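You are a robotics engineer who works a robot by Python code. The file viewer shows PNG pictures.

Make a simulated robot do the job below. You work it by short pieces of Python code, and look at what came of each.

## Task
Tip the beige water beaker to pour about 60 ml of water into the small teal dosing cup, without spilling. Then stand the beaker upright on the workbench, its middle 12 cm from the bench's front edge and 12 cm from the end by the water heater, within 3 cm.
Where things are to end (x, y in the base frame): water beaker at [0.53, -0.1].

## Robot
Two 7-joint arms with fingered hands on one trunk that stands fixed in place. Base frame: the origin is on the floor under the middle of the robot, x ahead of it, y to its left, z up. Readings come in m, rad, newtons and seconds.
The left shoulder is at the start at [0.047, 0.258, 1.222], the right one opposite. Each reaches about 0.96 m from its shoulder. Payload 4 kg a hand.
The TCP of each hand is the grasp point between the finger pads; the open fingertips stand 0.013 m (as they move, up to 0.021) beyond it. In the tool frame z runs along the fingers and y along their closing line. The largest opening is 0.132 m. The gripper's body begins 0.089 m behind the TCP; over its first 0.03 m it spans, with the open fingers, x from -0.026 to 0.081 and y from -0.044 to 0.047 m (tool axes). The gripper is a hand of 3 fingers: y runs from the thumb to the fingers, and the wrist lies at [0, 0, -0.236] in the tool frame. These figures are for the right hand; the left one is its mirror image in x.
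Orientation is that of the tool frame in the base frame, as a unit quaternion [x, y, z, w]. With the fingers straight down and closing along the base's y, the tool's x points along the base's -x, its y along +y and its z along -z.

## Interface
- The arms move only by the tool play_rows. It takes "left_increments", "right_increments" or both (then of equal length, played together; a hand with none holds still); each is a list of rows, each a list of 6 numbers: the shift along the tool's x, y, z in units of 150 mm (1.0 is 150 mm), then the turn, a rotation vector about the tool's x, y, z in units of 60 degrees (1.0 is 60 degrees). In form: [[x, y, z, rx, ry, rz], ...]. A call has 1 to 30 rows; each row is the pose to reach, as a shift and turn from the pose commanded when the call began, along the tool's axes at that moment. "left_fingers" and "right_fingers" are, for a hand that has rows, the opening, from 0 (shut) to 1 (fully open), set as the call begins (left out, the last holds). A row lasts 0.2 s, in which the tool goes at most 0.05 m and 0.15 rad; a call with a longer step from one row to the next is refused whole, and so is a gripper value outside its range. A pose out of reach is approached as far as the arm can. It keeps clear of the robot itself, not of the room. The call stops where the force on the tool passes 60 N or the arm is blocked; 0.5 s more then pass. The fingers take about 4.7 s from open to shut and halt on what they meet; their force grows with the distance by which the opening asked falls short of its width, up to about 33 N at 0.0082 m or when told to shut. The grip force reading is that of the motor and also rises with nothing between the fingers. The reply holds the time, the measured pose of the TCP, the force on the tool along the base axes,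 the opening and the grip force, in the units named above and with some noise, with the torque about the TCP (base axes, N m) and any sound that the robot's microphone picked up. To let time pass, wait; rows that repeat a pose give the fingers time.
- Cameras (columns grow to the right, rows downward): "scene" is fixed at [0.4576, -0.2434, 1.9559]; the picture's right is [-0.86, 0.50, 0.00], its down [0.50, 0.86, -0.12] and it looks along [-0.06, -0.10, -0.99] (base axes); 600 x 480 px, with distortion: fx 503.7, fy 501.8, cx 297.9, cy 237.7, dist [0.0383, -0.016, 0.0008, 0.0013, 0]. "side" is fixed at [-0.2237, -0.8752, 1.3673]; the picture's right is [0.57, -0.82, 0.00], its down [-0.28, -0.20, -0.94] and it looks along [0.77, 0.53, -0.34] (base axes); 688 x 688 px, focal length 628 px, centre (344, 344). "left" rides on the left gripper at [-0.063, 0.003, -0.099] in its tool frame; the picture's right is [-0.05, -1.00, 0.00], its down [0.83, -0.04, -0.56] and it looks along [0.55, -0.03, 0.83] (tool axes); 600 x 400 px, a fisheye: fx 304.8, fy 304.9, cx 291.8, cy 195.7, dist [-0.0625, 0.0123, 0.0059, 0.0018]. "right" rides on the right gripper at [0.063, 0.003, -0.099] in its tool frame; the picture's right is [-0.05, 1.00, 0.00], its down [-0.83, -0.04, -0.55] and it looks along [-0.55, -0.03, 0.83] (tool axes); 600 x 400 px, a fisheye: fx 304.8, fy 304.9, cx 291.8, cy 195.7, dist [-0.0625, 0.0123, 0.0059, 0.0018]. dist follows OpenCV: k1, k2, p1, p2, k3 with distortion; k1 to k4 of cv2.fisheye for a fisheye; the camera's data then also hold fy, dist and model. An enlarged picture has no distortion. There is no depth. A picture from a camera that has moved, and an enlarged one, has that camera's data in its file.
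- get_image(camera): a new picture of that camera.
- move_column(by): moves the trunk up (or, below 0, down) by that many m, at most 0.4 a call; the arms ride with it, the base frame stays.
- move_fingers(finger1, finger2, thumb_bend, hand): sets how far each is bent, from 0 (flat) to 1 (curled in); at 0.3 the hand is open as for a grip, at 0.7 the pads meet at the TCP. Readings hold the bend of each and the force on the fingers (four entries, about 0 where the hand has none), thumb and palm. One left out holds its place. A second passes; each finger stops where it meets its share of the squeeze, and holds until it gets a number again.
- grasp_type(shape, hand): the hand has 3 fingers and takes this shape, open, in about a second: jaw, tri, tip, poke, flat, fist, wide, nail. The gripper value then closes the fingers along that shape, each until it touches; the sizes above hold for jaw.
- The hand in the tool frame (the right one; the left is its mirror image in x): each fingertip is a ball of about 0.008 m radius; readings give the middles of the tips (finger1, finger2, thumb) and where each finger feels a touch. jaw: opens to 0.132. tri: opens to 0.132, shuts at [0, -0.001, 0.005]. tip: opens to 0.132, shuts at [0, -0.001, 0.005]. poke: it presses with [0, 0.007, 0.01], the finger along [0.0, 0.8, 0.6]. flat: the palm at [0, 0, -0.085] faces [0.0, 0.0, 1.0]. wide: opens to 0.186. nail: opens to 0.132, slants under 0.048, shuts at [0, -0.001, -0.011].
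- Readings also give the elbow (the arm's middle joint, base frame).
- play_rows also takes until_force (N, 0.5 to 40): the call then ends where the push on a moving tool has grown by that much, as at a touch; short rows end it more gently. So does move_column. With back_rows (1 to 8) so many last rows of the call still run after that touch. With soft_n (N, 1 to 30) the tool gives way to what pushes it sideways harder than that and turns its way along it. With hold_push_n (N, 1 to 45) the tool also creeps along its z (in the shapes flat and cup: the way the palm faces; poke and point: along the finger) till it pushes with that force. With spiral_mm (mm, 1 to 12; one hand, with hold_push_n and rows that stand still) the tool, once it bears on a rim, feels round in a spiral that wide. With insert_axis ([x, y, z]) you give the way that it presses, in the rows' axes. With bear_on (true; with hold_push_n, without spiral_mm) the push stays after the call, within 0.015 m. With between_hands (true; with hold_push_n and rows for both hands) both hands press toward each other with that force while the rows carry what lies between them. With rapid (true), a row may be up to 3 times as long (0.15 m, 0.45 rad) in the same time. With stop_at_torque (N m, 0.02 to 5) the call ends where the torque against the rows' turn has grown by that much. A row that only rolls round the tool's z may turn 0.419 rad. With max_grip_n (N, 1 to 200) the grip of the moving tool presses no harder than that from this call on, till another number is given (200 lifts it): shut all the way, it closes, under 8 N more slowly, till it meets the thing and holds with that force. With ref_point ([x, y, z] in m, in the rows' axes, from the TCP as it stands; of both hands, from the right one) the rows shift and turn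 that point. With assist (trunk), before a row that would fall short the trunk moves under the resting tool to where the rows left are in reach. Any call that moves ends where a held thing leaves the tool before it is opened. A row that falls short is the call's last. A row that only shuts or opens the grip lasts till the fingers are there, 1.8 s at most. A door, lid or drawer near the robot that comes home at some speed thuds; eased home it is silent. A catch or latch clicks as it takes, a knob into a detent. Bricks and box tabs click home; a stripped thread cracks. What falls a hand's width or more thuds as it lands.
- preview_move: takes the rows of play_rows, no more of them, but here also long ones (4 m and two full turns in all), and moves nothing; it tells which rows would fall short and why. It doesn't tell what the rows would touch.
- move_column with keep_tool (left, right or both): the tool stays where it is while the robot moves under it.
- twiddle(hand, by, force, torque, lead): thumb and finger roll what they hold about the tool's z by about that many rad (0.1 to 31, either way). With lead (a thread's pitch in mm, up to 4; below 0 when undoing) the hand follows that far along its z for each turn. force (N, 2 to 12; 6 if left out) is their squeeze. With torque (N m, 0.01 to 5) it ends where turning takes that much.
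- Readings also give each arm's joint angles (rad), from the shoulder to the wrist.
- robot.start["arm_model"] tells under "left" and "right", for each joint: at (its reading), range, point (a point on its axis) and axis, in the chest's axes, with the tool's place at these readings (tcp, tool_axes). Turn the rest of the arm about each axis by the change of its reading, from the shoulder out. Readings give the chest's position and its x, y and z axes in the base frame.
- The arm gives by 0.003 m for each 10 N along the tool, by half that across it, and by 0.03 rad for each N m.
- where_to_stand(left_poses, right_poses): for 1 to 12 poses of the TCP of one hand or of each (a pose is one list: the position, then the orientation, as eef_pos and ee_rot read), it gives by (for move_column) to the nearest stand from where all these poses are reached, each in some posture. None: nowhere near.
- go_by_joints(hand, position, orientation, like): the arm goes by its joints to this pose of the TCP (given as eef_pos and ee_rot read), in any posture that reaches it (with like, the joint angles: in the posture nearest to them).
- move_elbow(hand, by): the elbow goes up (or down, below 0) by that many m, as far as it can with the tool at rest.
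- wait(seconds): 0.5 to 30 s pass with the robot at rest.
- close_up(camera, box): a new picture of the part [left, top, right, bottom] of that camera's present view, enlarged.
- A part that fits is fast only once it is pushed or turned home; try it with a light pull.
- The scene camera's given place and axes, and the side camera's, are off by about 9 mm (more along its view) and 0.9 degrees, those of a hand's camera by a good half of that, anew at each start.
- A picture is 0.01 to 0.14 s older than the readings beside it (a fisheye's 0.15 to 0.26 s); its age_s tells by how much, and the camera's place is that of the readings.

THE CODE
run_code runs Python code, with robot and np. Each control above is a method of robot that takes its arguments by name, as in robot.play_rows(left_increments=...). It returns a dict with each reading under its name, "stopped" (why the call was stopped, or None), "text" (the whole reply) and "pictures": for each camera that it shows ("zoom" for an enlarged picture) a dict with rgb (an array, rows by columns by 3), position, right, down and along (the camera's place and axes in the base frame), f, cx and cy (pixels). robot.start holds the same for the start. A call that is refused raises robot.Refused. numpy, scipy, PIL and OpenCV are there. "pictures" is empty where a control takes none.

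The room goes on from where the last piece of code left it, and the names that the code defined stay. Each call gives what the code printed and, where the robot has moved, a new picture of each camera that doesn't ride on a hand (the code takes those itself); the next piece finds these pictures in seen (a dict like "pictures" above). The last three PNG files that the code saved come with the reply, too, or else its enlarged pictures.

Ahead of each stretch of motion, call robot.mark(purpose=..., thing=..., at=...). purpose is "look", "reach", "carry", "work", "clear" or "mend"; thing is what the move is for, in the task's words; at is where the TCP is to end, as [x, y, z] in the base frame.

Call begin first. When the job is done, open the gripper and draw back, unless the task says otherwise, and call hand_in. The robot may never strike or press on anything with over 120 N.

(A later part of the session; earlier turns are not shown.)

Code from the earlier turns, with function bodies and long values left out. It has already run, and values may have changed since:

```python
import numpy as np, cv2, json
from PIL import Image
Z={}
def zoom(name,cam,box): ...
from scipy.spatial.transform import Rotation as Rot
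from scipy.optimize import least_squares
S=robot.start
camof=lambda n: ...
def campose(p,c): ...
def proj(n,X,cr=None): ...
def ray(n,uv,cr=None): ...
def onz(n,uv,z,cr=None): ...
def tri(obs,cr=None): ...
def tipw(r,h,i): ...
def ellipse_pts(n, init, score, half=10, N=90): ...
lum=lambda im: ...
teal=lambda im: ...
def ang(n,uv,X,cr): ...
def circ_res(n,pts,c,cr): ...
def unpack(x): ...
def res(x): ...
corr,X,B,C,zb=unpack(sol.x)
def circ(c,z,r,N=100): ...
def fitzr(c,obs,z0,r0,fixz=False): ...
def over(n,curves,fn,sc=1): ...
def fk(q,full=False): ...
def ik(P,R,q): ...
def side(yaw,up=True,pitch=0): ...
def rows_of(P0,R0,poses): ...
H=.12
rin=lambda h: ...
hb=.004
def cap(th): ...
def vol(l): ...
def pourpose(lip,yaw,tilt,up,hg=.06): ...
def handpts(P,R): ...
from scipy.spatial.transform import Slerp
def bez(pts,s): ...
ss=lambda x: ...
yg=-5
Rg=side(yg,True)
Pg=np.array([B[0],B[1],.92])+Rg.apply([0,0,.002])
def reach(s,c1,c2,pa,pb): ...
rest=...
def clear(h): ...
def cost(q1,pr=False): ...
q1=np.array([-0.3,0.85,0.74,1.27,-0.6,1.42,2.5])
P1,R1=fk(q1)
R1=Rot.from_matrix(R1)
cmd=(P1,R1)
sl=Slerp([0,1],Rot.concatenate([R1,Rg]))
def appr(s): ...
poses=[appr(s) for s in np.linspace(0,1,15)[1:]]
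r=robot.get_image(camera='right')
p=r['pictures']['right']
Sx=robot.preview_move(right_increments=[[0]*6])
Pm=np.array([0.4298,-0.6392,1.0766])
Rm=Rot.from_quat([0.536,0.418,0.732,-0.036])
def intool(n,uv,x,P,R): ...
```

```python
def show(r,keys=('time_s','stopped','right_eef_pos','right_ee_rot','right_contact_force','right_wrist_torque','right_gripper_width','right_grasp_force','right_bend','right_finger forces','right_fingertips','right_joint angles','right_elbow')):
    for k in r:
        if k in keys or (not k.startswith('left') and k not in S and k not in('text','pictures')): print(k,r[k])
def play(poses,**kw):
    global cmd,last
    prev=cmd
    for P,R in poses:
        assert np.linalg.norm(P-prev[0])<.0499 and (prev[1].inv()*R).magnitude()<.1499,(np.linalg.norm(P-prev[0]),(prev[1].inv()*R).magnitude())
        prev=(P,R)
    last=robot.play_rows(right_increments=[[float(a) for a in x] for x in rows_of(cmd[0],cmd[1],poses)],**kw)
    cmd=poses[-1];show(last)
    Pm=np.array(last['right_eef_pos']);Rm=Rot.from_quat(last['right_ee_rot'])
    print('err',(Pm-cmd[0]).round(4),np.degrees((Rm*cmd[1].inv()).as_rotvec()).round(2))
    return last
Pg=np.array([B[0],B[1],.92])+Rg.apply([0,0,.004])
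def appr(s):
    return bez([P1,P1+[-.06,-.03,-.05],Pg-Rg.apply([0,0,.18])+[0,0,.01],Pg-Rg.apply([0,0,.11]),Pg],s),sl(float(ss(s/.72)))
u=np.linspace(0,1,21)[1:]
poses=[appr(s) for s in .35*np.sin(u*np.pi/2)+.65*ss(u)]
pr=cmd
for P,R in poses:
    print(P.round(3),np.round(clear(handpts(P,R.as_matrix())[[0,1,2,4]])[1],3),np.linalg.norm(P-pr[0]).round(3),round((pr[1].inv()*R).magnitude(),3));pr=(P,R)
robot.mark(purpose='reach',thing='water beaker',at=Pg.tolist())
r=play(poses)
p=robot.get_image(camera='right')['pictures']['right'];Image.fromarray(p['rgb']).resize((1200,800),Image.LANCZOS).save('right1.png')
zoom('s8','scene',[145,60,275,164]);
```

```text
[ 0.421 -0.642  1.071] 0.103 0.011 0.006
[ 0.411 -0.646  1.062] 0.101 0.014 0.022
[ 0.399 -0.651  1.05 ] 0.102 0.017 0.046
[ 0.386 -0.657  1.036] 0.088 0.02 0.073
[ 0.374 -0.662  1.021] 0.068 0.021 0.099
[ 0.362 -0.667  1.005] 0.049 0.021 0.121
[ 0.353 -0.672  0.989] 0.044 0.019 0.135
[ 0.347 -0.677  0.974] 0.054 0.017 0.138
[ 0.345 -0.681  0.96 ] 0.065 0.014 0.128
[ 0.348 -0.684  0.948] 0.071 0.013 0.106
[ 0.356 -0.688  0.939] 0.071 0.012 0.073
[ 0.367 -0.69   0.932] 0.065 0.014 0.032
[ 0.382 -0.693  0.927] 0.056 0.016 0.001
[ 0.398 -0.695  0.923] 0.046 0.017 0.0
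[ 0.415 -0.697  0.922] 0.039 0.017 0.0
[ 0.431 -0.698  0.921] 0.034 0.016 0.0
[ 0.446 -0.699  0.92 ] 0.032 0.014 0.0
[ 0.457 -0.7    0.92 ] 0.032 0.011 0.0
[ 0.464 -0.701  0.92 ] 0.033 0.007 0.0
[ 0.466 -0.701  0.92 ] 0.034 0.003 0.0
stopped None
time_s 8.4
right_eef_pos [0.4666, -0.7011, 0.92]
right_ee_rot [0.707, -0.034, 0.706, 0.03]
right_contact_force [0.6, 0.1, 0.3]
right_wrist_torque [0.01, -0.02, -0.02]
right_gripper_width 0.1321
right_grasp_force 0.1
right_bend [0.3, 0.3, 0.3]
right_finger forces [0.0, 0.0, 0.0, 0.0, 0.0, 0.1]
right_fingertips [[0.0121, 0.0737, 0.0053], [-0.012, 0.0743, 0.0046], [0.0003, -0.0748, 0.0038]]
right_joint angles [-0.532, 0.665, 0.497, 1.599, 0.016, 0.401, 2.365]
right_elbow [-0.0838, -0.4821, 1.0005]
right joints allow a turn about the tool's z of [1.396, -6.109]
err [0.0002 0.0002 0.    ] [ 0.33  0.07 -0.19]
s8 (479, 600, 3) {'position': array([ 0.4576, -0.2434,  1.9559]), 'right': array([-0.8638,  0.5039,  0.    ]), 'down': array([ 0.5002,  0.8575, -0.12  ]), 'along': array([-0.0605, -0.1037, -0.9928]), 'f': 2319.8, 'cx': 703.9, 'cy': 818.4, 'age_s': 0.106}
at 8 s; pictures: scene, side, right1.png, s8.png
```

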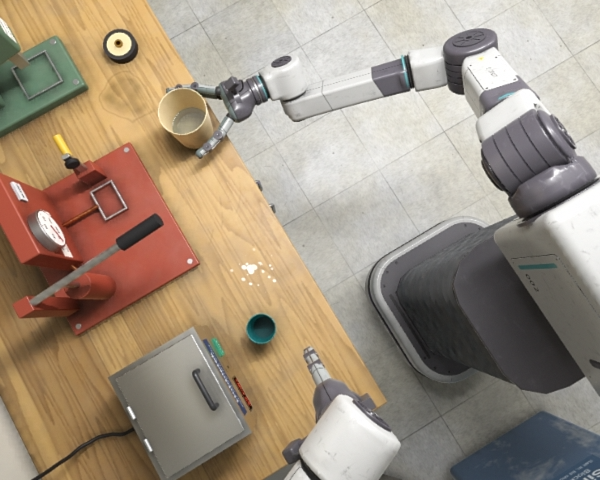

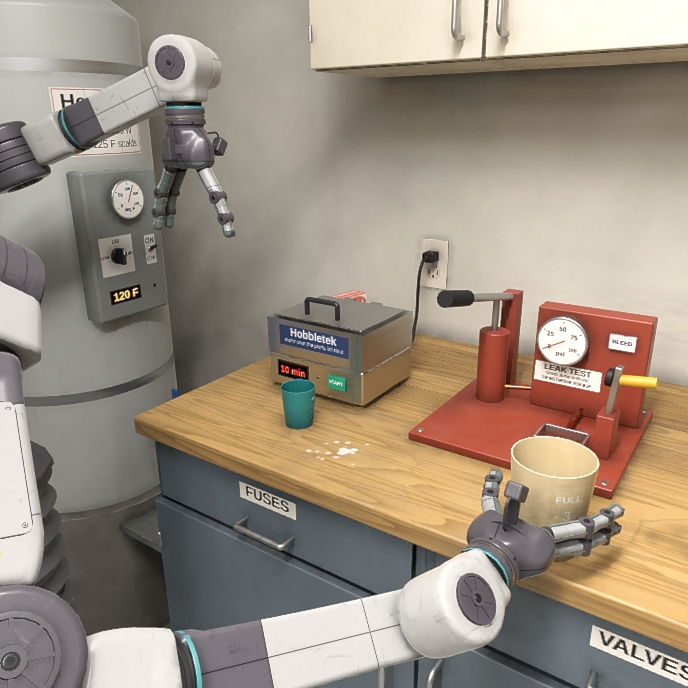

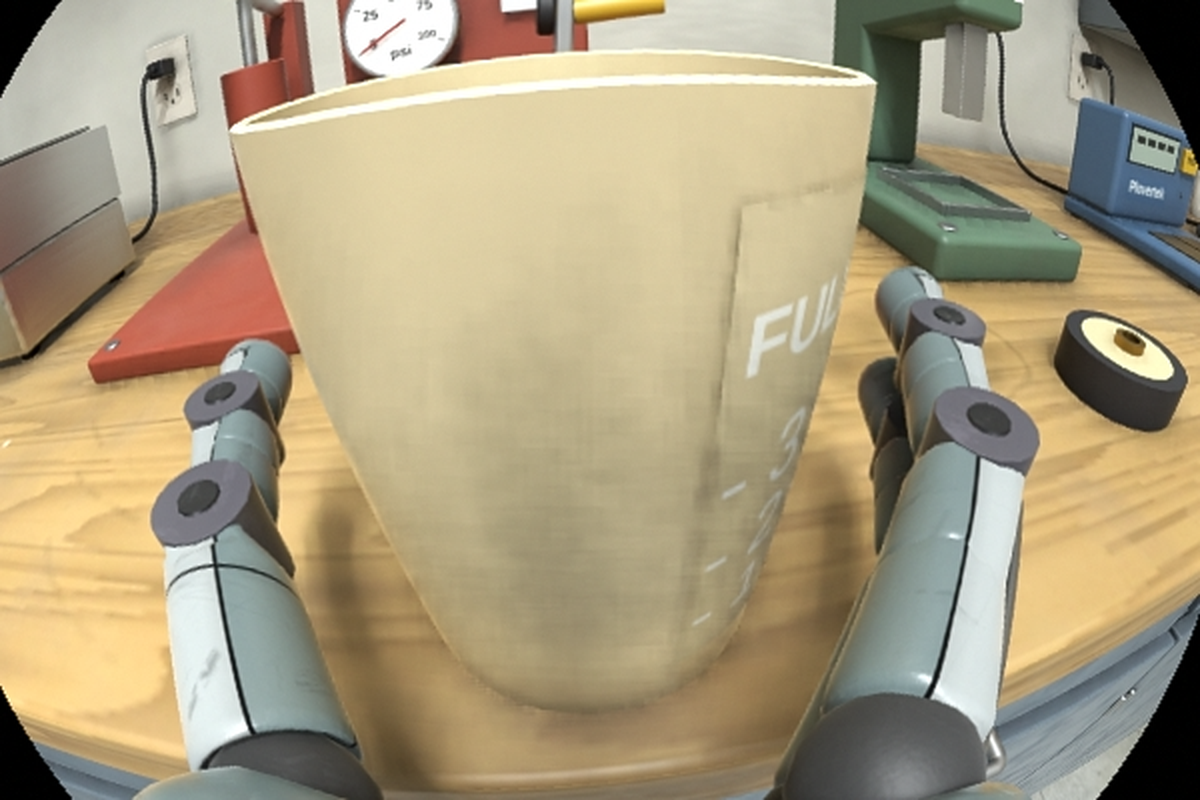

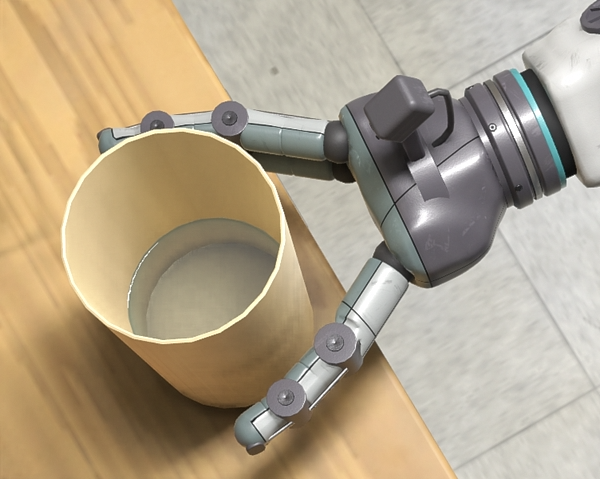

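```python
zoom('r9','right',[100,0,460,360])
r=play([cmd]*2,right_fingers=0.0,max_grip_n=20)
zoom('r10','right',[100,0,460,360]);zoom('s9','scene',[145,60,275,164])
over('r9',[(circ(B,.98,.0487),'red'),(circ(B,.86,.041),'red')],'r9.png',1)
over('r10',[(circ(B,.98,.0487),'red'),(circ(B,.86,.041),'red')],'r10.png',1)
over('s9',[(circ(B,.98,.0487),'red')],'s9.png',1)
```

```text
r9 (600, 600, 3) {'position': array([ 0.3683, -0.6974,  0.9821]), 'right': array([-0.0889, -0.9944, -0.0573]), 'down': array([-0.5507,  0.097 , -0.829 ]), 'along': array([ 0.8299, -0.0421, -0.5562]), 'f': 345.0, 'cx': 328.1, 'cy': 336.9, 'age_s': 0.231}
stopped None
time_s 11.4
right_eef_pos [0.4671, -0.7006, 0.9199]
right_ee_rot [0.707, -0.032, 0.706, 0.03]
right_contact_force [0.4, 0.3, 1.3]
right_mean force [0.08, -0.12, -0.05]
right_wrist_torque [-0.04, 0.0, 0.03]
right_gripper_width 0.082
right_grasp_force 20.2
right_bend [0.45, 0.46, 0.45]
right_finger forces [9.1, 10.5, 0.0, 0.1, 19.1, 0.0]
right_fingertips [[0.0127, 0.0501, 0.005], [-0.012, 0.0482, 0.0042], [0.0001, -0.0515, 0.0039]]
right_touch [[0.012, 0.0432, 0.0047], [-0.0111, 0.0424, 0.0054], [0.0003, -0.0448, -0.0004]]
right_joint angles [-0.532, 0.665, 0.497, 1.6, 0.014, 0.4, 2.365]
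right_elbow [-0.0838, -0.4821, 1.0005]
right joints allow a turn about the tool's z of [1.396, -6.109]
err [ 0.0007  0.0007 -0.0001] [ 0.17  0.07 -0.02]
r10 (600, 600, 3) {'position': array([ 0.3688, -0.6969,  0.9821]), 'right': array([-0.0887, -0.9945, -0.0567]), 'down': array([-0.5511,  0.0964, -0.8288]), 'along': array([ 0.8297, -0.0422, -0.5566]), 'f': 345.0, 'cx': 328.1, 'cy': 336.9, 'age_s': 0.218}
s9 (479, 600, 3) {'position': array([ 0.4576, -0.2434,  1.9559]), 'right': array([-0.8638,  0.5039,  0.    ]), 'down': array([ 0.5002,  0.8575, -0.12  ]), 'along': array([-0.0605, -0.1037, -0.9928]), 'f': 2319.8, 'cx': 703.9, 'cy': 818.4, 'age_s': 0.093}
at 11 s; pictures: scene, side, r9.png, r10.png, s9.png
```

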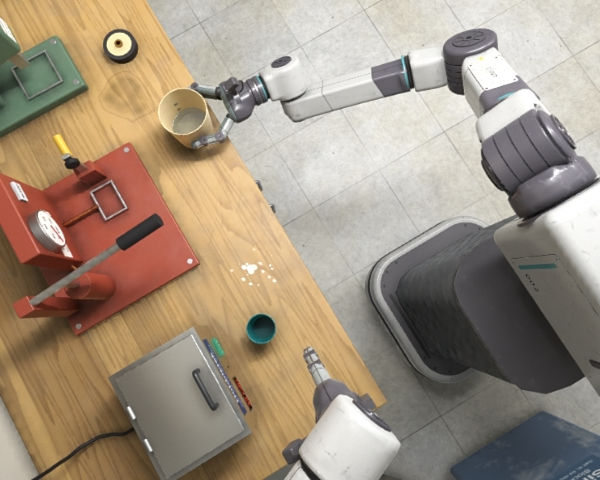

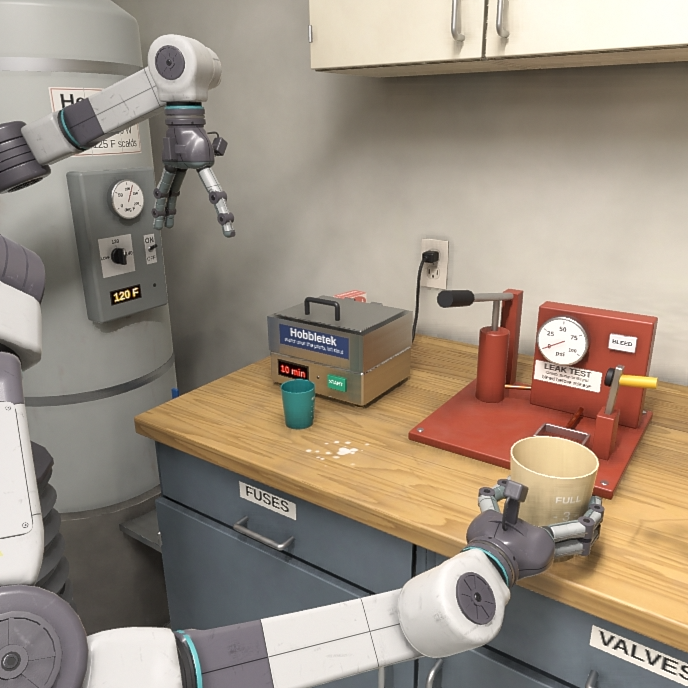

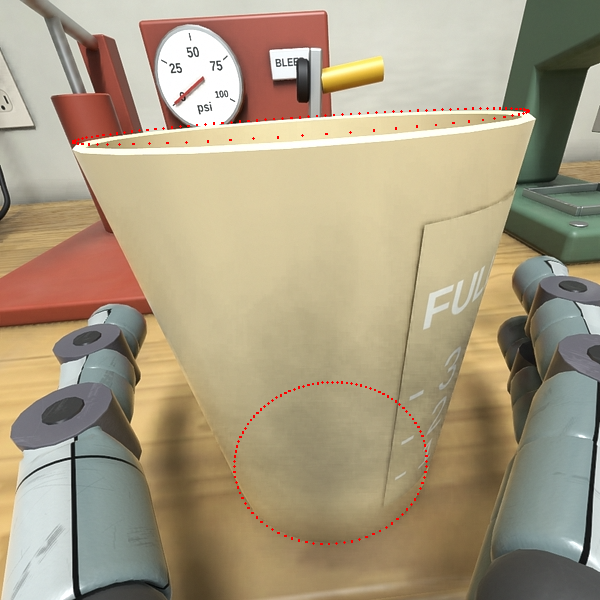

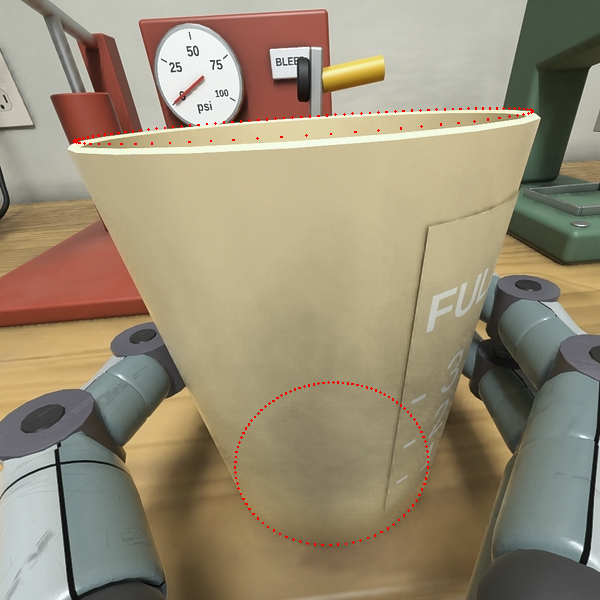

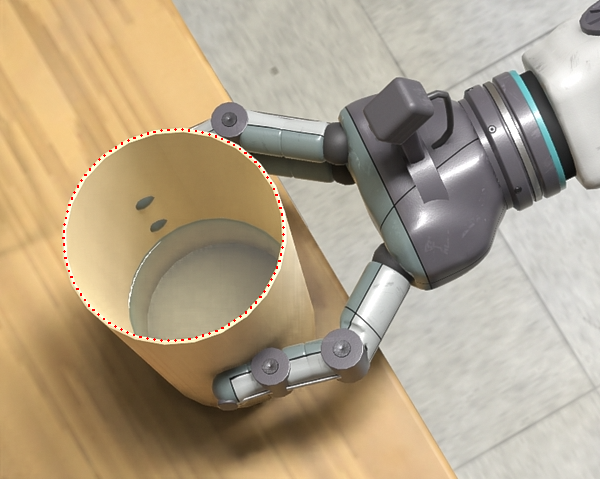

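```python
LIPT=np.array([.06,-.0487,-.005]);YP=15
dP=np.array([-np.sin(np.radians(YP)),np.cos(np.radians(YP)),0]);Cc=np.array([C[0],C[1],0])
def ori(yaw,tilt): return Rot.from_euler('z',yaw,degrees=True)*Rot.from_euler('x',-tilt,degrees=True)*side(0,True)
def at_lip(lip,yaw,tilt):
    R=ori(yaw,tilt);return lip-R.apply(LIPT),R
hh,aa=np.meshgrid(np.linspace(0,H,41),np.linspace(0,2*np.pi,73));rr=.041+(.0497-.041)*hh/H
BK=np.stack([hh-.06,rr*np.cos(aa),rr*np.sin(aa)-.005],-1).reshape(-1,3)
TH=np.array([[x,y,z] for x in(-.013,.013) for y,z in((-.062,.004),(-.068,-.015),(-.075,-.046))])
CUP=np.vstack([circ(C,z,.0255+(.0297-.0255)*(z-.86)/.069,60) for z in (.929,.92,.91,.89)])
from scipy.spatial import cKDTree
kd=cKDTree(CUP)
def chk(P,R):
    W=P+R.apply(np.vstack([BK,TH]));return round(kd.query(W)[0].min(),4),round(W[:,2].min()-.86,4),round(W[:,0].max(),3)
lip0=cmd[0]+cmd[1].apply(LIPT);lip1=Cc-.014*dP+[0,0,.965]
mj=lambda x:(lambda u:u**3*(10-15*u+6*u*u))(np.clip(x,0,1))
poses=[]
for u in np.linspace(0,1,31)[1:]:
    s=ss((u-.05)/.95);l=bez([lip0,lip0+[.02,.17,0],lip1-.07*np.array([.1,1,0]),lip1],s)
    l[2]=lip0[2]+.05*ss(u/.3)+(lip1[2]-lip0[2]-.05)*ss((u-.52)/.48)
    poses.append(at_lip(l,yg+(YP-yg)*ss((u-.1)/.6),46*ss((u-.5)/.5)))
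for P,R in poses:print(P.round(3),chk(P,R))
pv=robot.preview_move(right_increments=rows_of(cmd[0],cmd[1],poses))['text'];print(pv)
assert 'every row' in pv and min(chk(*p)[0] for p in poses)>.012
robot.mark(purpose='carry',thing='water beaker',at=poses[-1][0].tolist())
r=play(poses)
zoom('r11','right',[100,0,460,360]);zoom('s10','scene',[190,240,330,352]);zoom('l5','left',[370,0,500,90]);
```

```text
[ 0.466 -0.701  0.922] (np.float64(0.3705), np.float64(0.0017), np.float64(0.511))
[ 0.466 -0.701  0.926] (np.float64(0.3702), np.float64(0.0063), np.float64(0.511))
[ 0.467 -0.697  0.933] (np.float64(0.3665), np.float64(0.013), np.float64(0.512))
[ 0.468 -0.69   0.941] (np.float64(0.3597), np.float64(0.0209), np.float64(0.513))
[ 0.47  -0.68   0.949] (np.float64(0.3502), np.float64(0.0291), np.float64(0.514))
[ 0.472 -0.667  0.957] (np.float64(0.3383), np.float64(0.037), np.float64(0.517))
[ 0.475 -0.652  0.964] (np.float64(0.3235), np.float64(0.0437), np.float64(0.52))
[ 0.479 -0.635  0.968] (np.float64(0.3066), np.float64(0.0483), np.float64(0.524))
[ 0.484 -0.615  0.97 ] (np.float64(0.2877), np.float64(0.05), np.float64(0.529))
[ 0.49  -0.594  0.97 ] (np.float64(0.2672), np.float64(0.05), np.float64(0.534))
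[ 0.496 -0.572  0.97 ] (np.float64(0.2455), np.float64(0.05), np.float64(0.54))
[ 0.502 -0.55   0.97 ] (np.float64(0.2227), np.float64(0.05), np.float64(0.547))
[ 0.509 -0.526  0.97 ] (np.float64(0.1992), np.float64(0.05), np.float64(0.554))
[ 0.516 -0.503  0.97 ] (np.float64(0.1757), np.float64(0.05), np.float64(0.561))
[ 0.523 -0.48   0.97 ] (np.float64(0.1526), np.float64(0.05), np.float64(0.568))
[ 0.53  -0.458  0.97 ] (np.float64(0.1308), np.float64(0.0499), np.float64(0.575))
[ 0.538 -0.438  0.97 ] (np.float64(0.1109), np.float64(0.0487), np.float64(0.582))
[ 0.544 -0.421  0.969] (np.float64(0.0929), np.float64(0.0462), np.float64(0.588))
[ 0.551 -0.405  0.968] (np.float64(0.0771), np.float64(0.0431), np.float64(0.594))
[ 0.557 -0.391  0.967] (np.float64(0.0635), np.float64(0.0397), np.float64(0.599))
[ 0.562 -0.378  0.965] (np.float64(0.0525), np.float64(0.0363), np.float64(0.602))
[ 0.566 -0.368  0.964] (np.float64(0.0431), np.float64(0.0334), np.float64(0.608))
[ 0.57  -0.359  0.963] (np.float64(0.0322), np.float64(0.0309), np.float64(0.612))
[ 0.573 -0.351  0.962] (np.float64(0.0232), np.float64(0.0292), np.float64(0.616))
[ 0.575 -0.344  0.961] (np.float64(0.0162), np.float64(0.028), np.float64(0.619))
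[ 0.576 -0.339  0.96 ] (np.float64(0.0119), np.float64(0.0273), np.float64(0.621))
[ 0.577 -0.334  0.959] (np.float64(0.0104), np.float64(0.0271), np.float64(0.623))
[ 0.578 -0.331  0.959] (np.float64(0.008), np.float64(0.0271), np.float64(0.624))
[ 0.578 -0.329  0.958] (np.float64(0.007), np.float64(0.0271), np.float64(0.625))
[ 0.578 -0.328  0.958] (np.float64(0.0068), np.float64(0.0272), np.float64(0.625))
every row is in reach
right fingertips at the last pose, as now bent (base frame): [[0.59, -0.352, 1.003], [0.594, -0.368, 0.985], [0.573, -0.293, 0.922]]
Traceback (most recent call last):
  File "code24", line 24, in <module>
    assert 'every row' in pv and min(chk(*p)[0] for p in poses)>.012
           ^^^^^^^^^^^^^^^^^^^^^^^^^^^^^^^^^^^^^^^^^^^^^^^^^^^^^^^^^
AssertionError
at 11 s; pictures: scene, side
```

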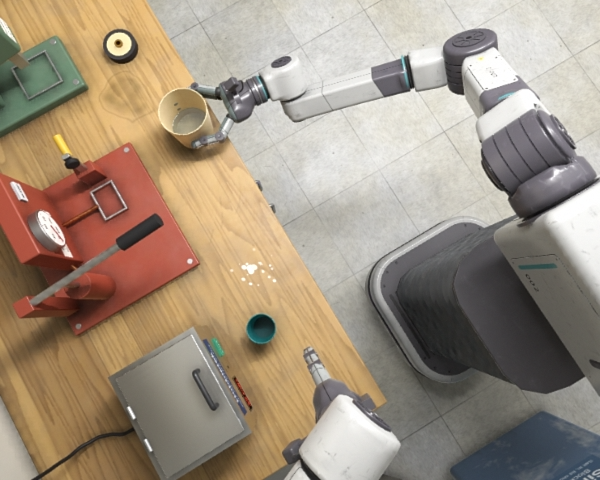

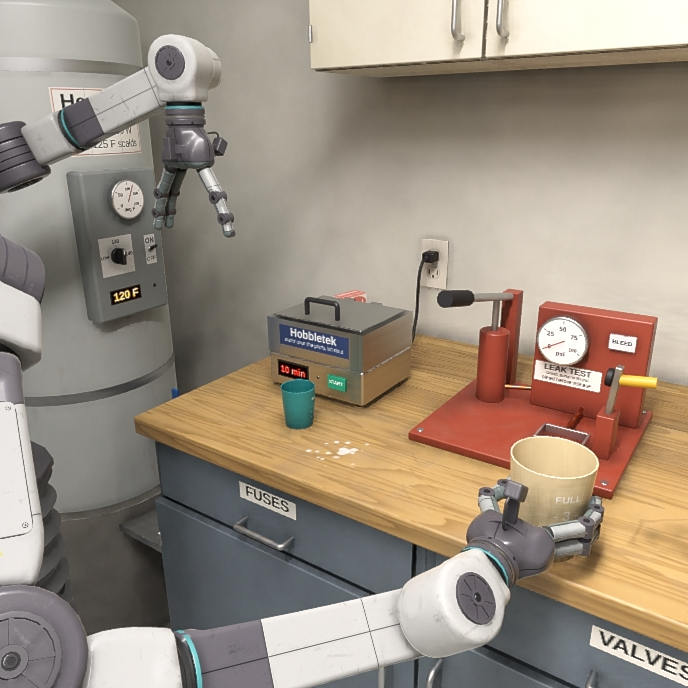

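```python
for t,b,z in((46,.022,.975),(55,.014,.962),(60,.010,.955),(62,.009,.953),(65,.009,.951),(68,.009,.95),(71,.009,.95)): print(t,chk(*at_lip(Cc-b*dP+[0,0,z],YP,t)))
lip1=Cc-.022*dP+[0,0,.975]
poses=[]
for u in np.linspace(0,1,31)[1:]:
    s=ss((u-.05)/.95);l=bez([lip0,lip0+[.02,.17,0],lip1-.07*np.array([.1,1,0]),lip1],s)
    l[2]=lip0[2]+.05*ss(u/.3)+(lip1[2]-lip0[2]-.05)*ss((u-.52)/.48)
    poses.append(at_lip(l,yg+(YP-yg)*ss((u-.1)/.6),46*ss((u-.5)/.5)))
pv=robot.preview_move(right_increments=rows_of(cmd[0],cmd[1],poses))['text'];print(pv,min(chk(*p)[0] for p in poses))
assert 'every row' in pv and min(chk(*p)[0] for p in poses)>.012
robot.mark(purpose='carry',thing='water beaker',at=poses[-1][0].tolist())
r=play(poses)
zoom('r11','right',[100,0,460,360]);zoom('s10','scene',[190,240,330,352]);zoom('l5','left',[370,0,500,90]);
```

```text
46 (np.float64(0.014), np.float64(0.0372), np.float64(0.627))
55 (np.float64(0.0136), np.float64(0.0386), np.float64(0.626))
60 (np.float64(0.0139), np.float64(0.0357), np.float64(0.626))
62 (np.float64(0.0127), np.float64(0.0355), np.float64(0.625))
65 (np.float64(0.0122), np.float64(0.0363), np.float64(0.625))
68 (np.float64(0.0127), np.float64(0.0383), np.float64(0.625))
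71 (np.float64(0.0141), np.float64(0.0414), np.float64(0.625))
every row is in reach
right fingertips at the last pose, as now bent (base frame): [[0.592, -0.36, 1.013], [0.596, -0.375, 0.995], [0.575, -0.301, 0.932]] 0.014
stopped None
time_s 17.8
right_eef_pos [0.5805, -0.3353, 0.9681]
right_ee_rot [0.608, 0.36, 0.681, 0.19]
right_contact_force [0.0, 0.1, -2.4]
right_wrist_torque [0.02, -0.01, 0.03]
right_gripper_width 0.0812
right_grasp_force 19.7
right_bend [0.45, 0.46, 0.45]
right_finger forces [8.7, 10.2, 0.0, 0.0, 20.5, 0.1]
right_fingertips [[0.0122, 0.0488, 0.0046], [-0.012, 0.0482, 0.0042], [0.0001, -0.0515, 0.0039]]
right_touch [[0.0124, 0.0438, 0.0045], [-0.0114, 0.0418, 0.0056], [-0.0002, -0.0463, -0.0002]]
right_joint angles [-0.246, 0.571, -0.028, 2.0, -0.534, 0.016, 1.815]
right_elbow [-0.0238, -0.442, 0.9406]
right joints allow a turn about the tool's z of [3.142, -5.585]
err [ 0.0002  0.0007 -0.0003] [-0.2  -0.09  0.04]
r11 (600, 600, 3) {'position': array([ 0.4733, -0.3208,  1.0136]), 'right': array([ 0.189 , -0.7055,  0.6831]), 'down': array([-0.3876, -0.6927, -0.6082]), 'along': array([ 0.9022, -0.1499, -0.4043]), 'f': 345.0, 'cx': 328.1, 'cy': 336.9, 'age_s': 0.224}
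s10 (479, 600, 3) {'position': array([ 0.4576, -0.2434,  1.9559]), 'right': array([-0.8638,  0.5039,  0.    ]), 'down': array([ 0.5002,  0.8575, -0.12  ]), 'along': array([-0.0605, -0.1037, -0.9928]), 'f': 2149.5, 'cx': 461.4, 'cy': -9.8, 'age_s': 0.1}
l5 (600, 600, 3) {'position': array([ 0.5428, -0.0944,  1.3012]), 'right': array([ 0.0507, -0.9988, -0.0017]), 'down': array([-0.8293, -0.043 ,  0.557 ]), 'along': array([-0.5564, -0.0269, -0.8305]), 'f': 745.2, 'cx': -206.9, 'cy': 818.4, 'age_s': 0.228}
at 18 s; pictures: scene, side, r11.png, s10.png, l5.png
```

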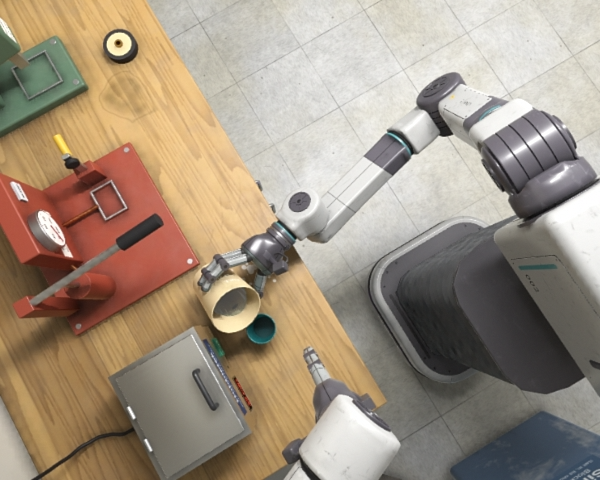

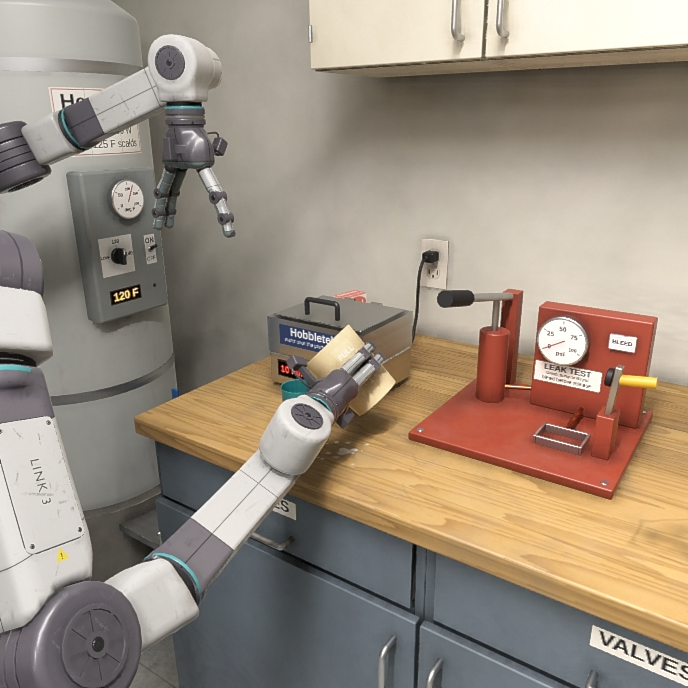

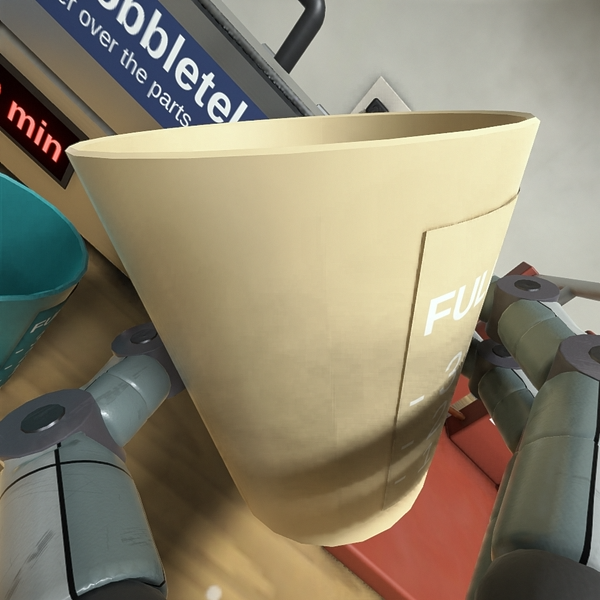

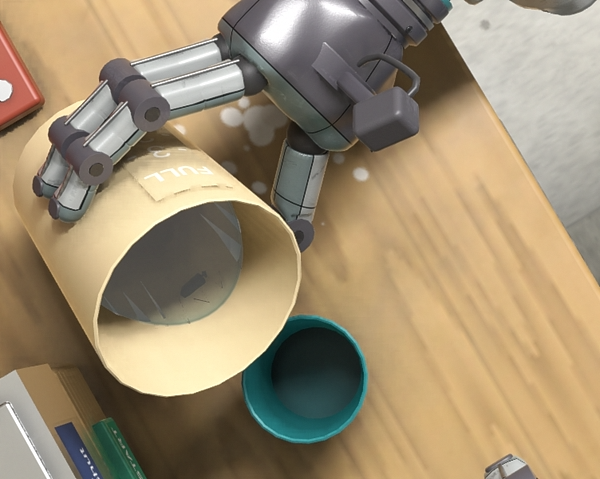

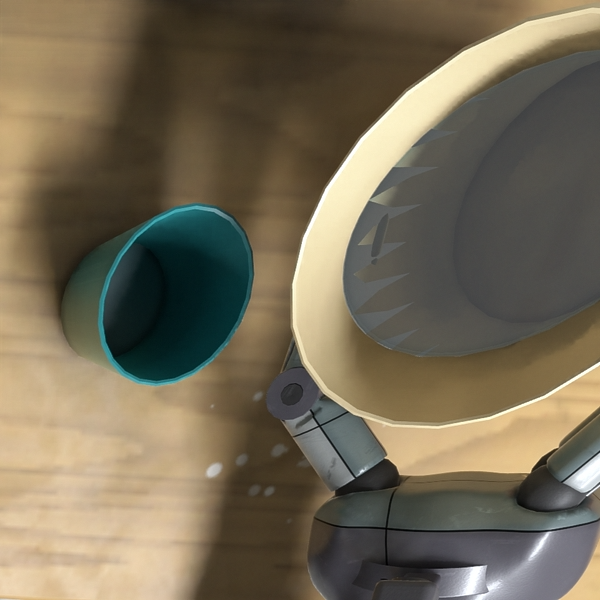

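```python
def zq(name,cam,box):
    p=robot.close_up(camera=cam,box=box)['pictures']['zoom'];Z[name]=p;return p
def gam(n,fn,g=.55,sc=2):
    a=(255*(Z[n]['rgb']/255.)**g).astype(np.uint8);im=Image.fromarray(a);im.resize((im.width*sc,im.height*sc),Image.LANCZOS).save(fn)
def meas(r): return np.array(r['right_eef_pos']),Rot.from_quat(r['right_ee_rot'])
def bcirc(P,R,h,r,N=100):
    a=np.linspace(0,2*np.pi,N);return P+R.apply(np.stack([h-.06+0*a,r*np.cos(a),r*np.sin(a)-.005],1))
def waterline(P,R,z,N=200):
    lo_,hi_=bcirc(P,R,0,rin(0),N),bcirc(P,R,H,rin(H),N);t=(z-lo_[:,2])/(hi_[:,2]-lo_[:,2]);return lo_+t[:,None]*(hi_-lo_)
def cres(n,pts,Pc):
    pts=np.array(pts,float);q=proj(n,Pc);D=((pts[:,None]-q[None,:-1])**2).sum(2);i=D.argmin(1)
    tg=q[i+1]-q[i];tg/=np.linalg.norm(tg,axis=1)[:,None];e=pts-q[i];return e[:,0]*tg[:,1]-e[:,1]*tg[:,0]
def volz(P,R,z):
    ax=R.apply([1,0,0]);h=np.linspace(hb,H,600);r=rin(h);zc=(P+R.apply([-.06,0,-.005]))[2]+h*ax[2]
    u=np.clip((zc-z)/np.sqrt(1-ax[2]**2)/r,-1,1);return np.trapezoid(r*r*(np.arccos(u)-u*np.sqrt(1-u*u)),h)*1e6
Pm,Rm=meas(last)
zq('s11','scene',[195,275,285,350]);zq('l6','left',[385,0,440,52]);
for n,pts in(('s10',[(110,312),(140,322),(175,324),(210,312),(232,290),(243,255),(238,220)]),('l5',[(343,280),(352,235),(385,180),(440,125),(353,318),(385,349),(430,356),(490,345)])):
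    s=least_squares(lambda z:cres(n,pts,waterline(Pm,Rm,z[0],720)),[.95],x_scale=.001);print(n,s.x,s.fun.round(1),volz(Pm,Rm,s.x[0]));zw=s.x[0]
cur=[(bcirc(Pm,Rm,H,.0487),'red'),(waterline(Pm,Rm,zw),'blue'),(circ(C,C[2],C[3]),'red')]
over('s11',cur,'o1.png',2);over('l5',cur,'o2.png',2);gam('l6','o3.png')
```

```text
s10 [0.9512965] [-3.4 -1.8  0.1  1.6  1.1 -0.3  0.3] 173.29919532736338
l5 [0.95042003] [-0.9 -0.9  0.1  0.  -0.6 -2.3  1.8  7.1] 166.75148085977358
at 18 s; pictures: o1.png, o2.png, o3.png
```

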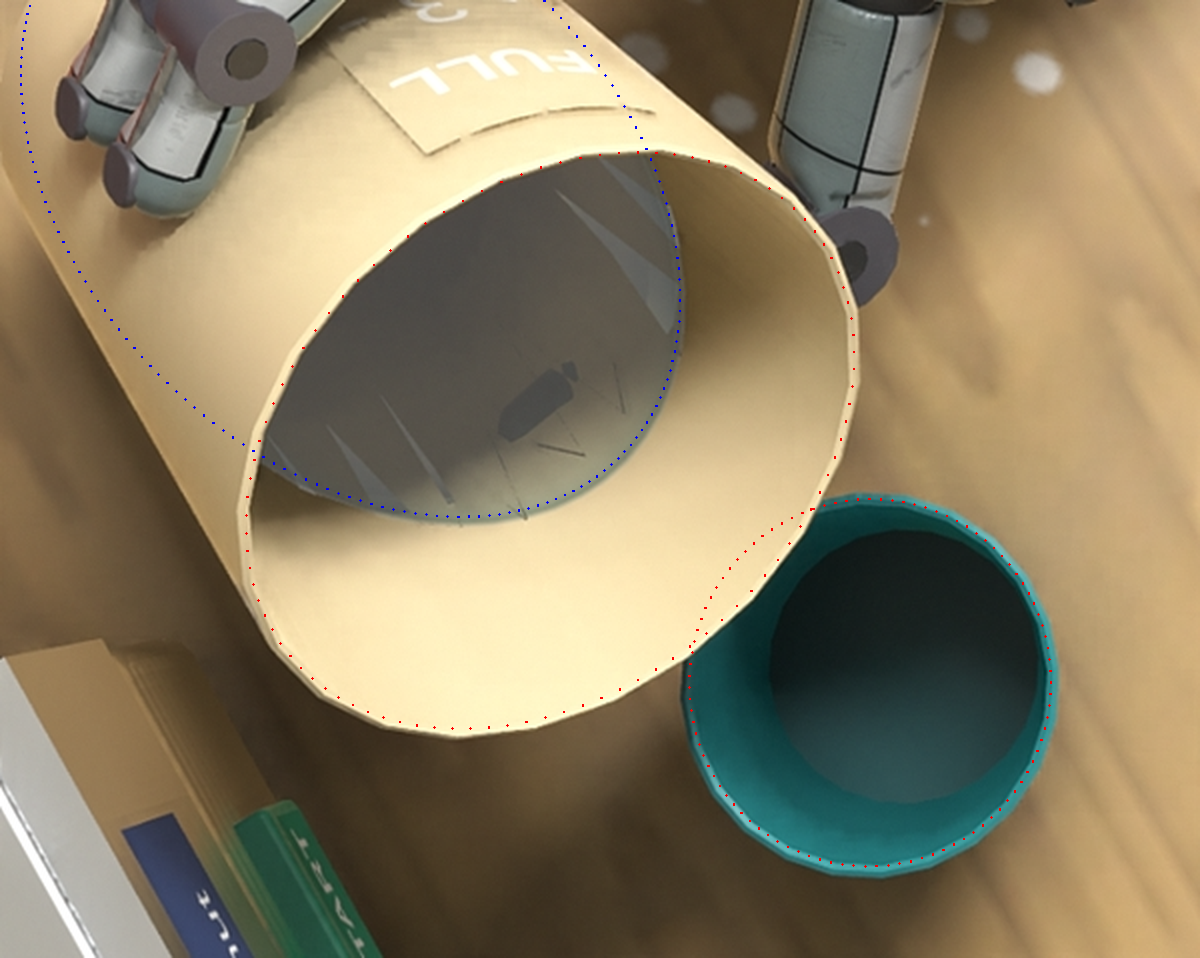

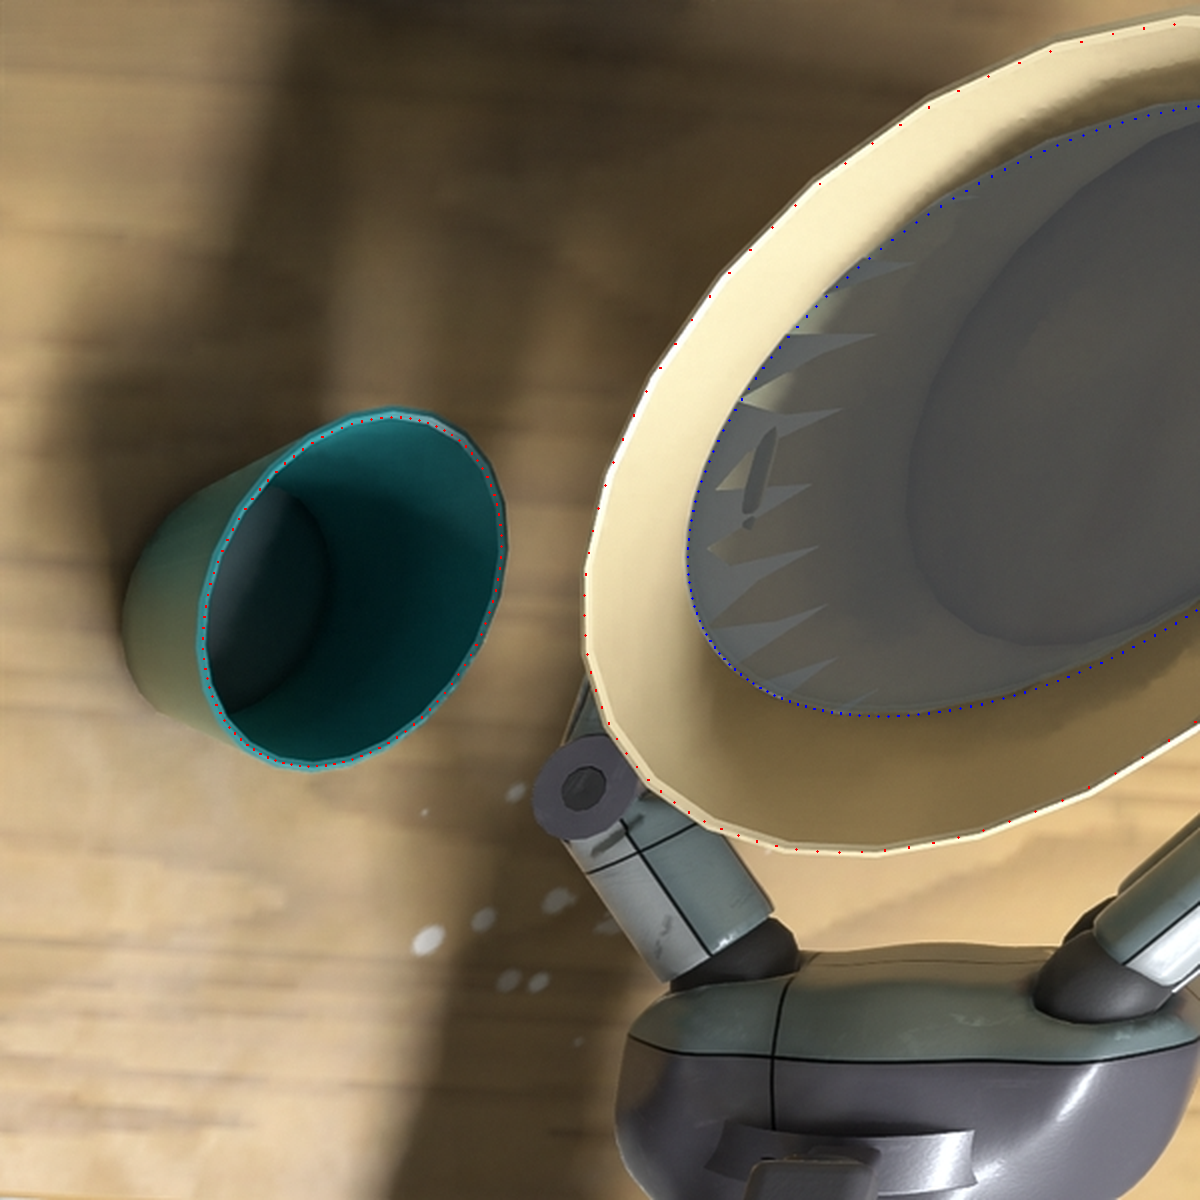

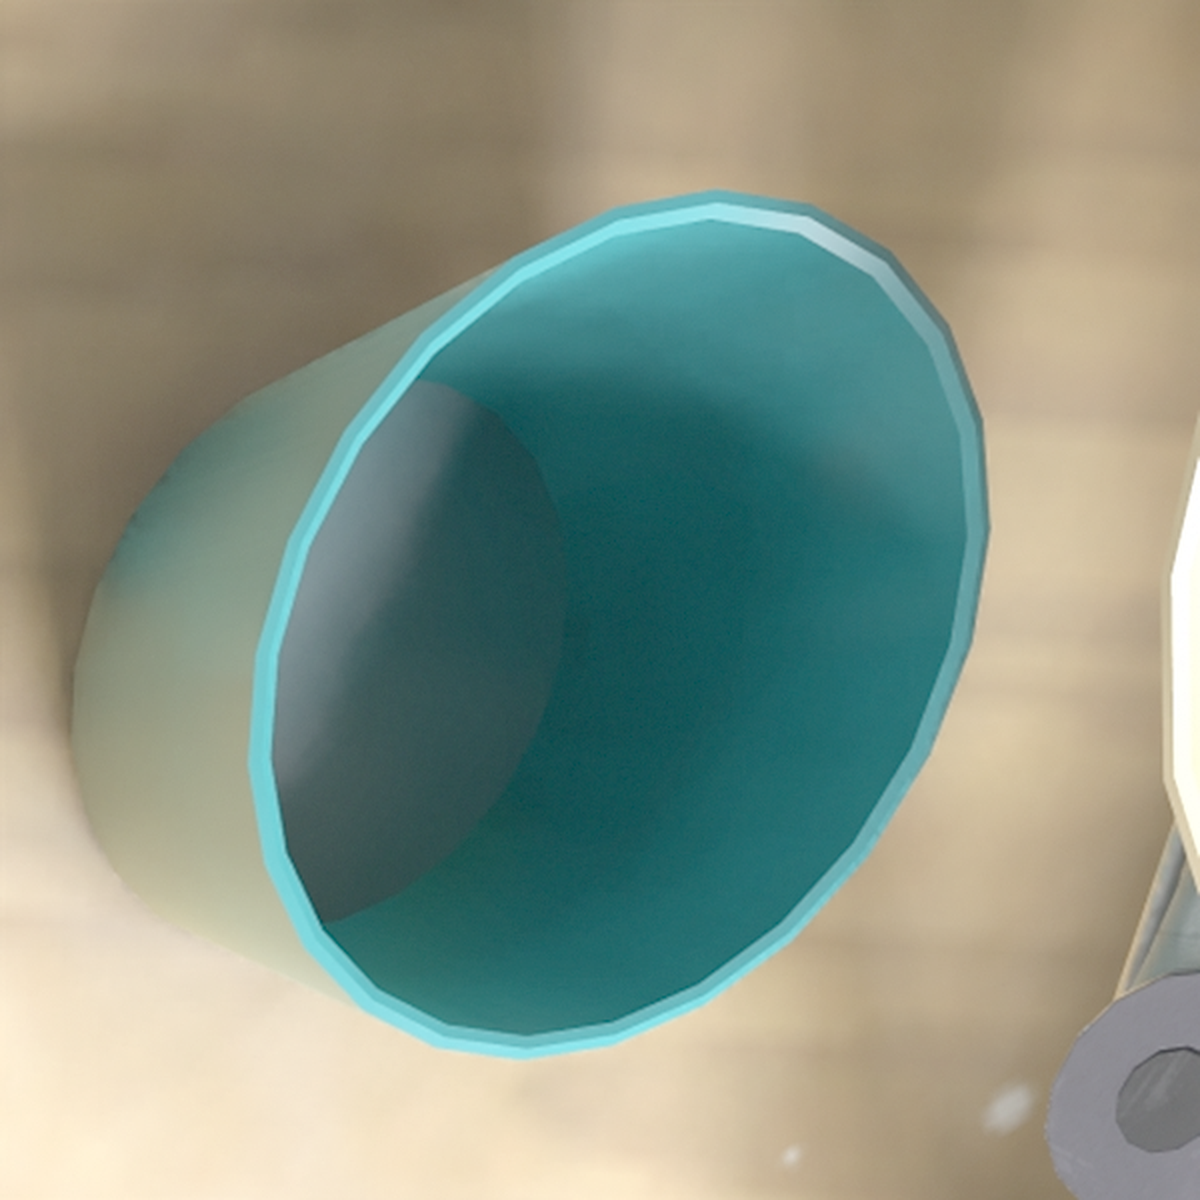

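```python
inner=np.array([(718,220),(805,230),(875,275),(928,348),(960,437),(966,537),(950,642),(912,746),(852,839),(777,921),(696,984),(611,1022),(526,1035),(446,1023),(375,987),(322,923),(286,843),(272,753),(278,652),(309,548),(362,444),(436,354),(523,282),(621,237)])/2
outer=np.array([(715,190),(812,204),(889,250),(947,325),(982,420),(990,527),(973,640),(934,751),(871,851),(793,938),(707,1003),(617,1044),(526,1059),(438,1048),(361,1011),(303,947),(264,862),(248,764),(256,655),(289,542),(344,431),(421,335),(512,257),(611,209)])/2
for nm,p in(('inner',inner),('outer',outer)):
    s=least_squares(lambda x:circ_res('l6',p,[x[0],x[1],.929,x[2]],corr),[C[0],C[1],.028],x_scale=.001);print(nm,s.x,s.fun.std())
    if nm=='inner':Cl=s.x
print(fitzr(Cl,{'l6':np.array([(420,378),(452,384),(495,410),(530,452),(555,520),(567,590),(558,670),(530,750),(488,815),(437,868),(385,903),(330,922)])/2},.863,.023))
print(fitzr(Cl,{'l6':np.array([(72,720),(80,635),(104,570),(140,505),(185,450),(240,402),(85,805),(115,865)])/2},.86,.025))
```

```text
inner [ 0.55022851 -0.24167862  0.02815559] 0.8389146132842227
outer [ 0.55012359 -0.24163426  0.03006303] 0.43152018318641144
(array([0.8615, 0.0228]), array([ 1.9,  0.4,  0.8,  1.6,  3.2,  0.7, -0.5, -1.9, -2. , -2.4, -2.6,
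       -1.5]))
(array([0.8563, 0.024 ]), array([ 0. , -0.7,  0.5,  0.7,  0.8, -0.3, -0.3, -0.6]))
at 18 s; pictures: none, as the robot has not moved
```

```python
from scipy.interpolate import PchipInterpolator as Pch
fb=Pch([46,55,60,63,75],[.022,.013,.010,.009,.009]);fz=Pch([46,55,60,62,65,68,75],[.975,.9615,.955,.953,.9505,.949,.947])
def pp(t): return at_lip(Cc-float(fb(t))*dP+[0,0,float(fz(t))],YP,t)
ft=Pch([-1,0,3,7,11,23,25,26],[46,46,50,58,61.8,66.7,67,67])
poses=[pp(float(ft(i))) for i in range(1,26)]
print([round(float(ft(i)),1) for i in range(1,26)],min(chk(*p)[0] for p in poses))
pv=robot.preview_move(right_increments=rows_of(cmd[0],cmd[1],poses))['text'];assert 'every row' in pv
robot.mark(purpose='work',thing='pour water from the beaker into the dosing cup',at=pp(69)[0].tolist())
r=play(poses)
zq('l7','left',[385,0,455,60]);zq('r12','right',[0,20,200,220]);zq('s12','scene',[215,295,285,351])
gam('l7','o1.png');gam('r12','o2.png',.8);gam('s12','o3.png',.7)
```

```text
[46.7, 48.3, 50.0, 51.9, 54.1, 56.3, 58.0, 59.2, 60.2, 61.1, 61.8, 62.4, 63.0, 63.5, 64.0, 64.4, 64.9, 65.3, 65.6, 65.9, 66.2, 66.5, 66.7, 66.9, 67.0] 0.0117
stopped None
time_s 23.2
right_eef_pos [0.5767, -0.3192, 0.97]
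right_ee_rot [0.535, 0.463, 0.635, 0.31]
right_contact_force [0.9, 0.2, -3.1]
right_wrist_torque [0.02, -0.01, 0.0]
right_gripper_width 0.0794
right_grasp_force 20.7
right_bend [0.46, 0.46, 0.46]
right_finger forces [10.5, 9.8, 0.1, 0.1, 22.2, 0.1]
right_fingertips [[0.0126, 0.048, 0.0059], [-0.0121, 0.0472, 0.0043], [-0.0001, -0.0513, 0.0042]]
right_touch [[0.0117, 0.0426, 0.0041], [-0.0113, 0.0414, 0.0043], [0.0, -0.0463, -0.0009]]
right_joint angles [-0.248, 0.553, -0.038, 2.007, -0.712, 0.005, 1.609]
right_elbow [-0.0254, -0.437, 0.9407]
right joints allow a turn about the tool's z of [3.491, -5.236]
err [ 0.0005  0.0016 -0.0008] [ 0.08  0.1  -0.15]
at 24 s; pictures: scene, side, o1.png, o2.png, o3.png
```

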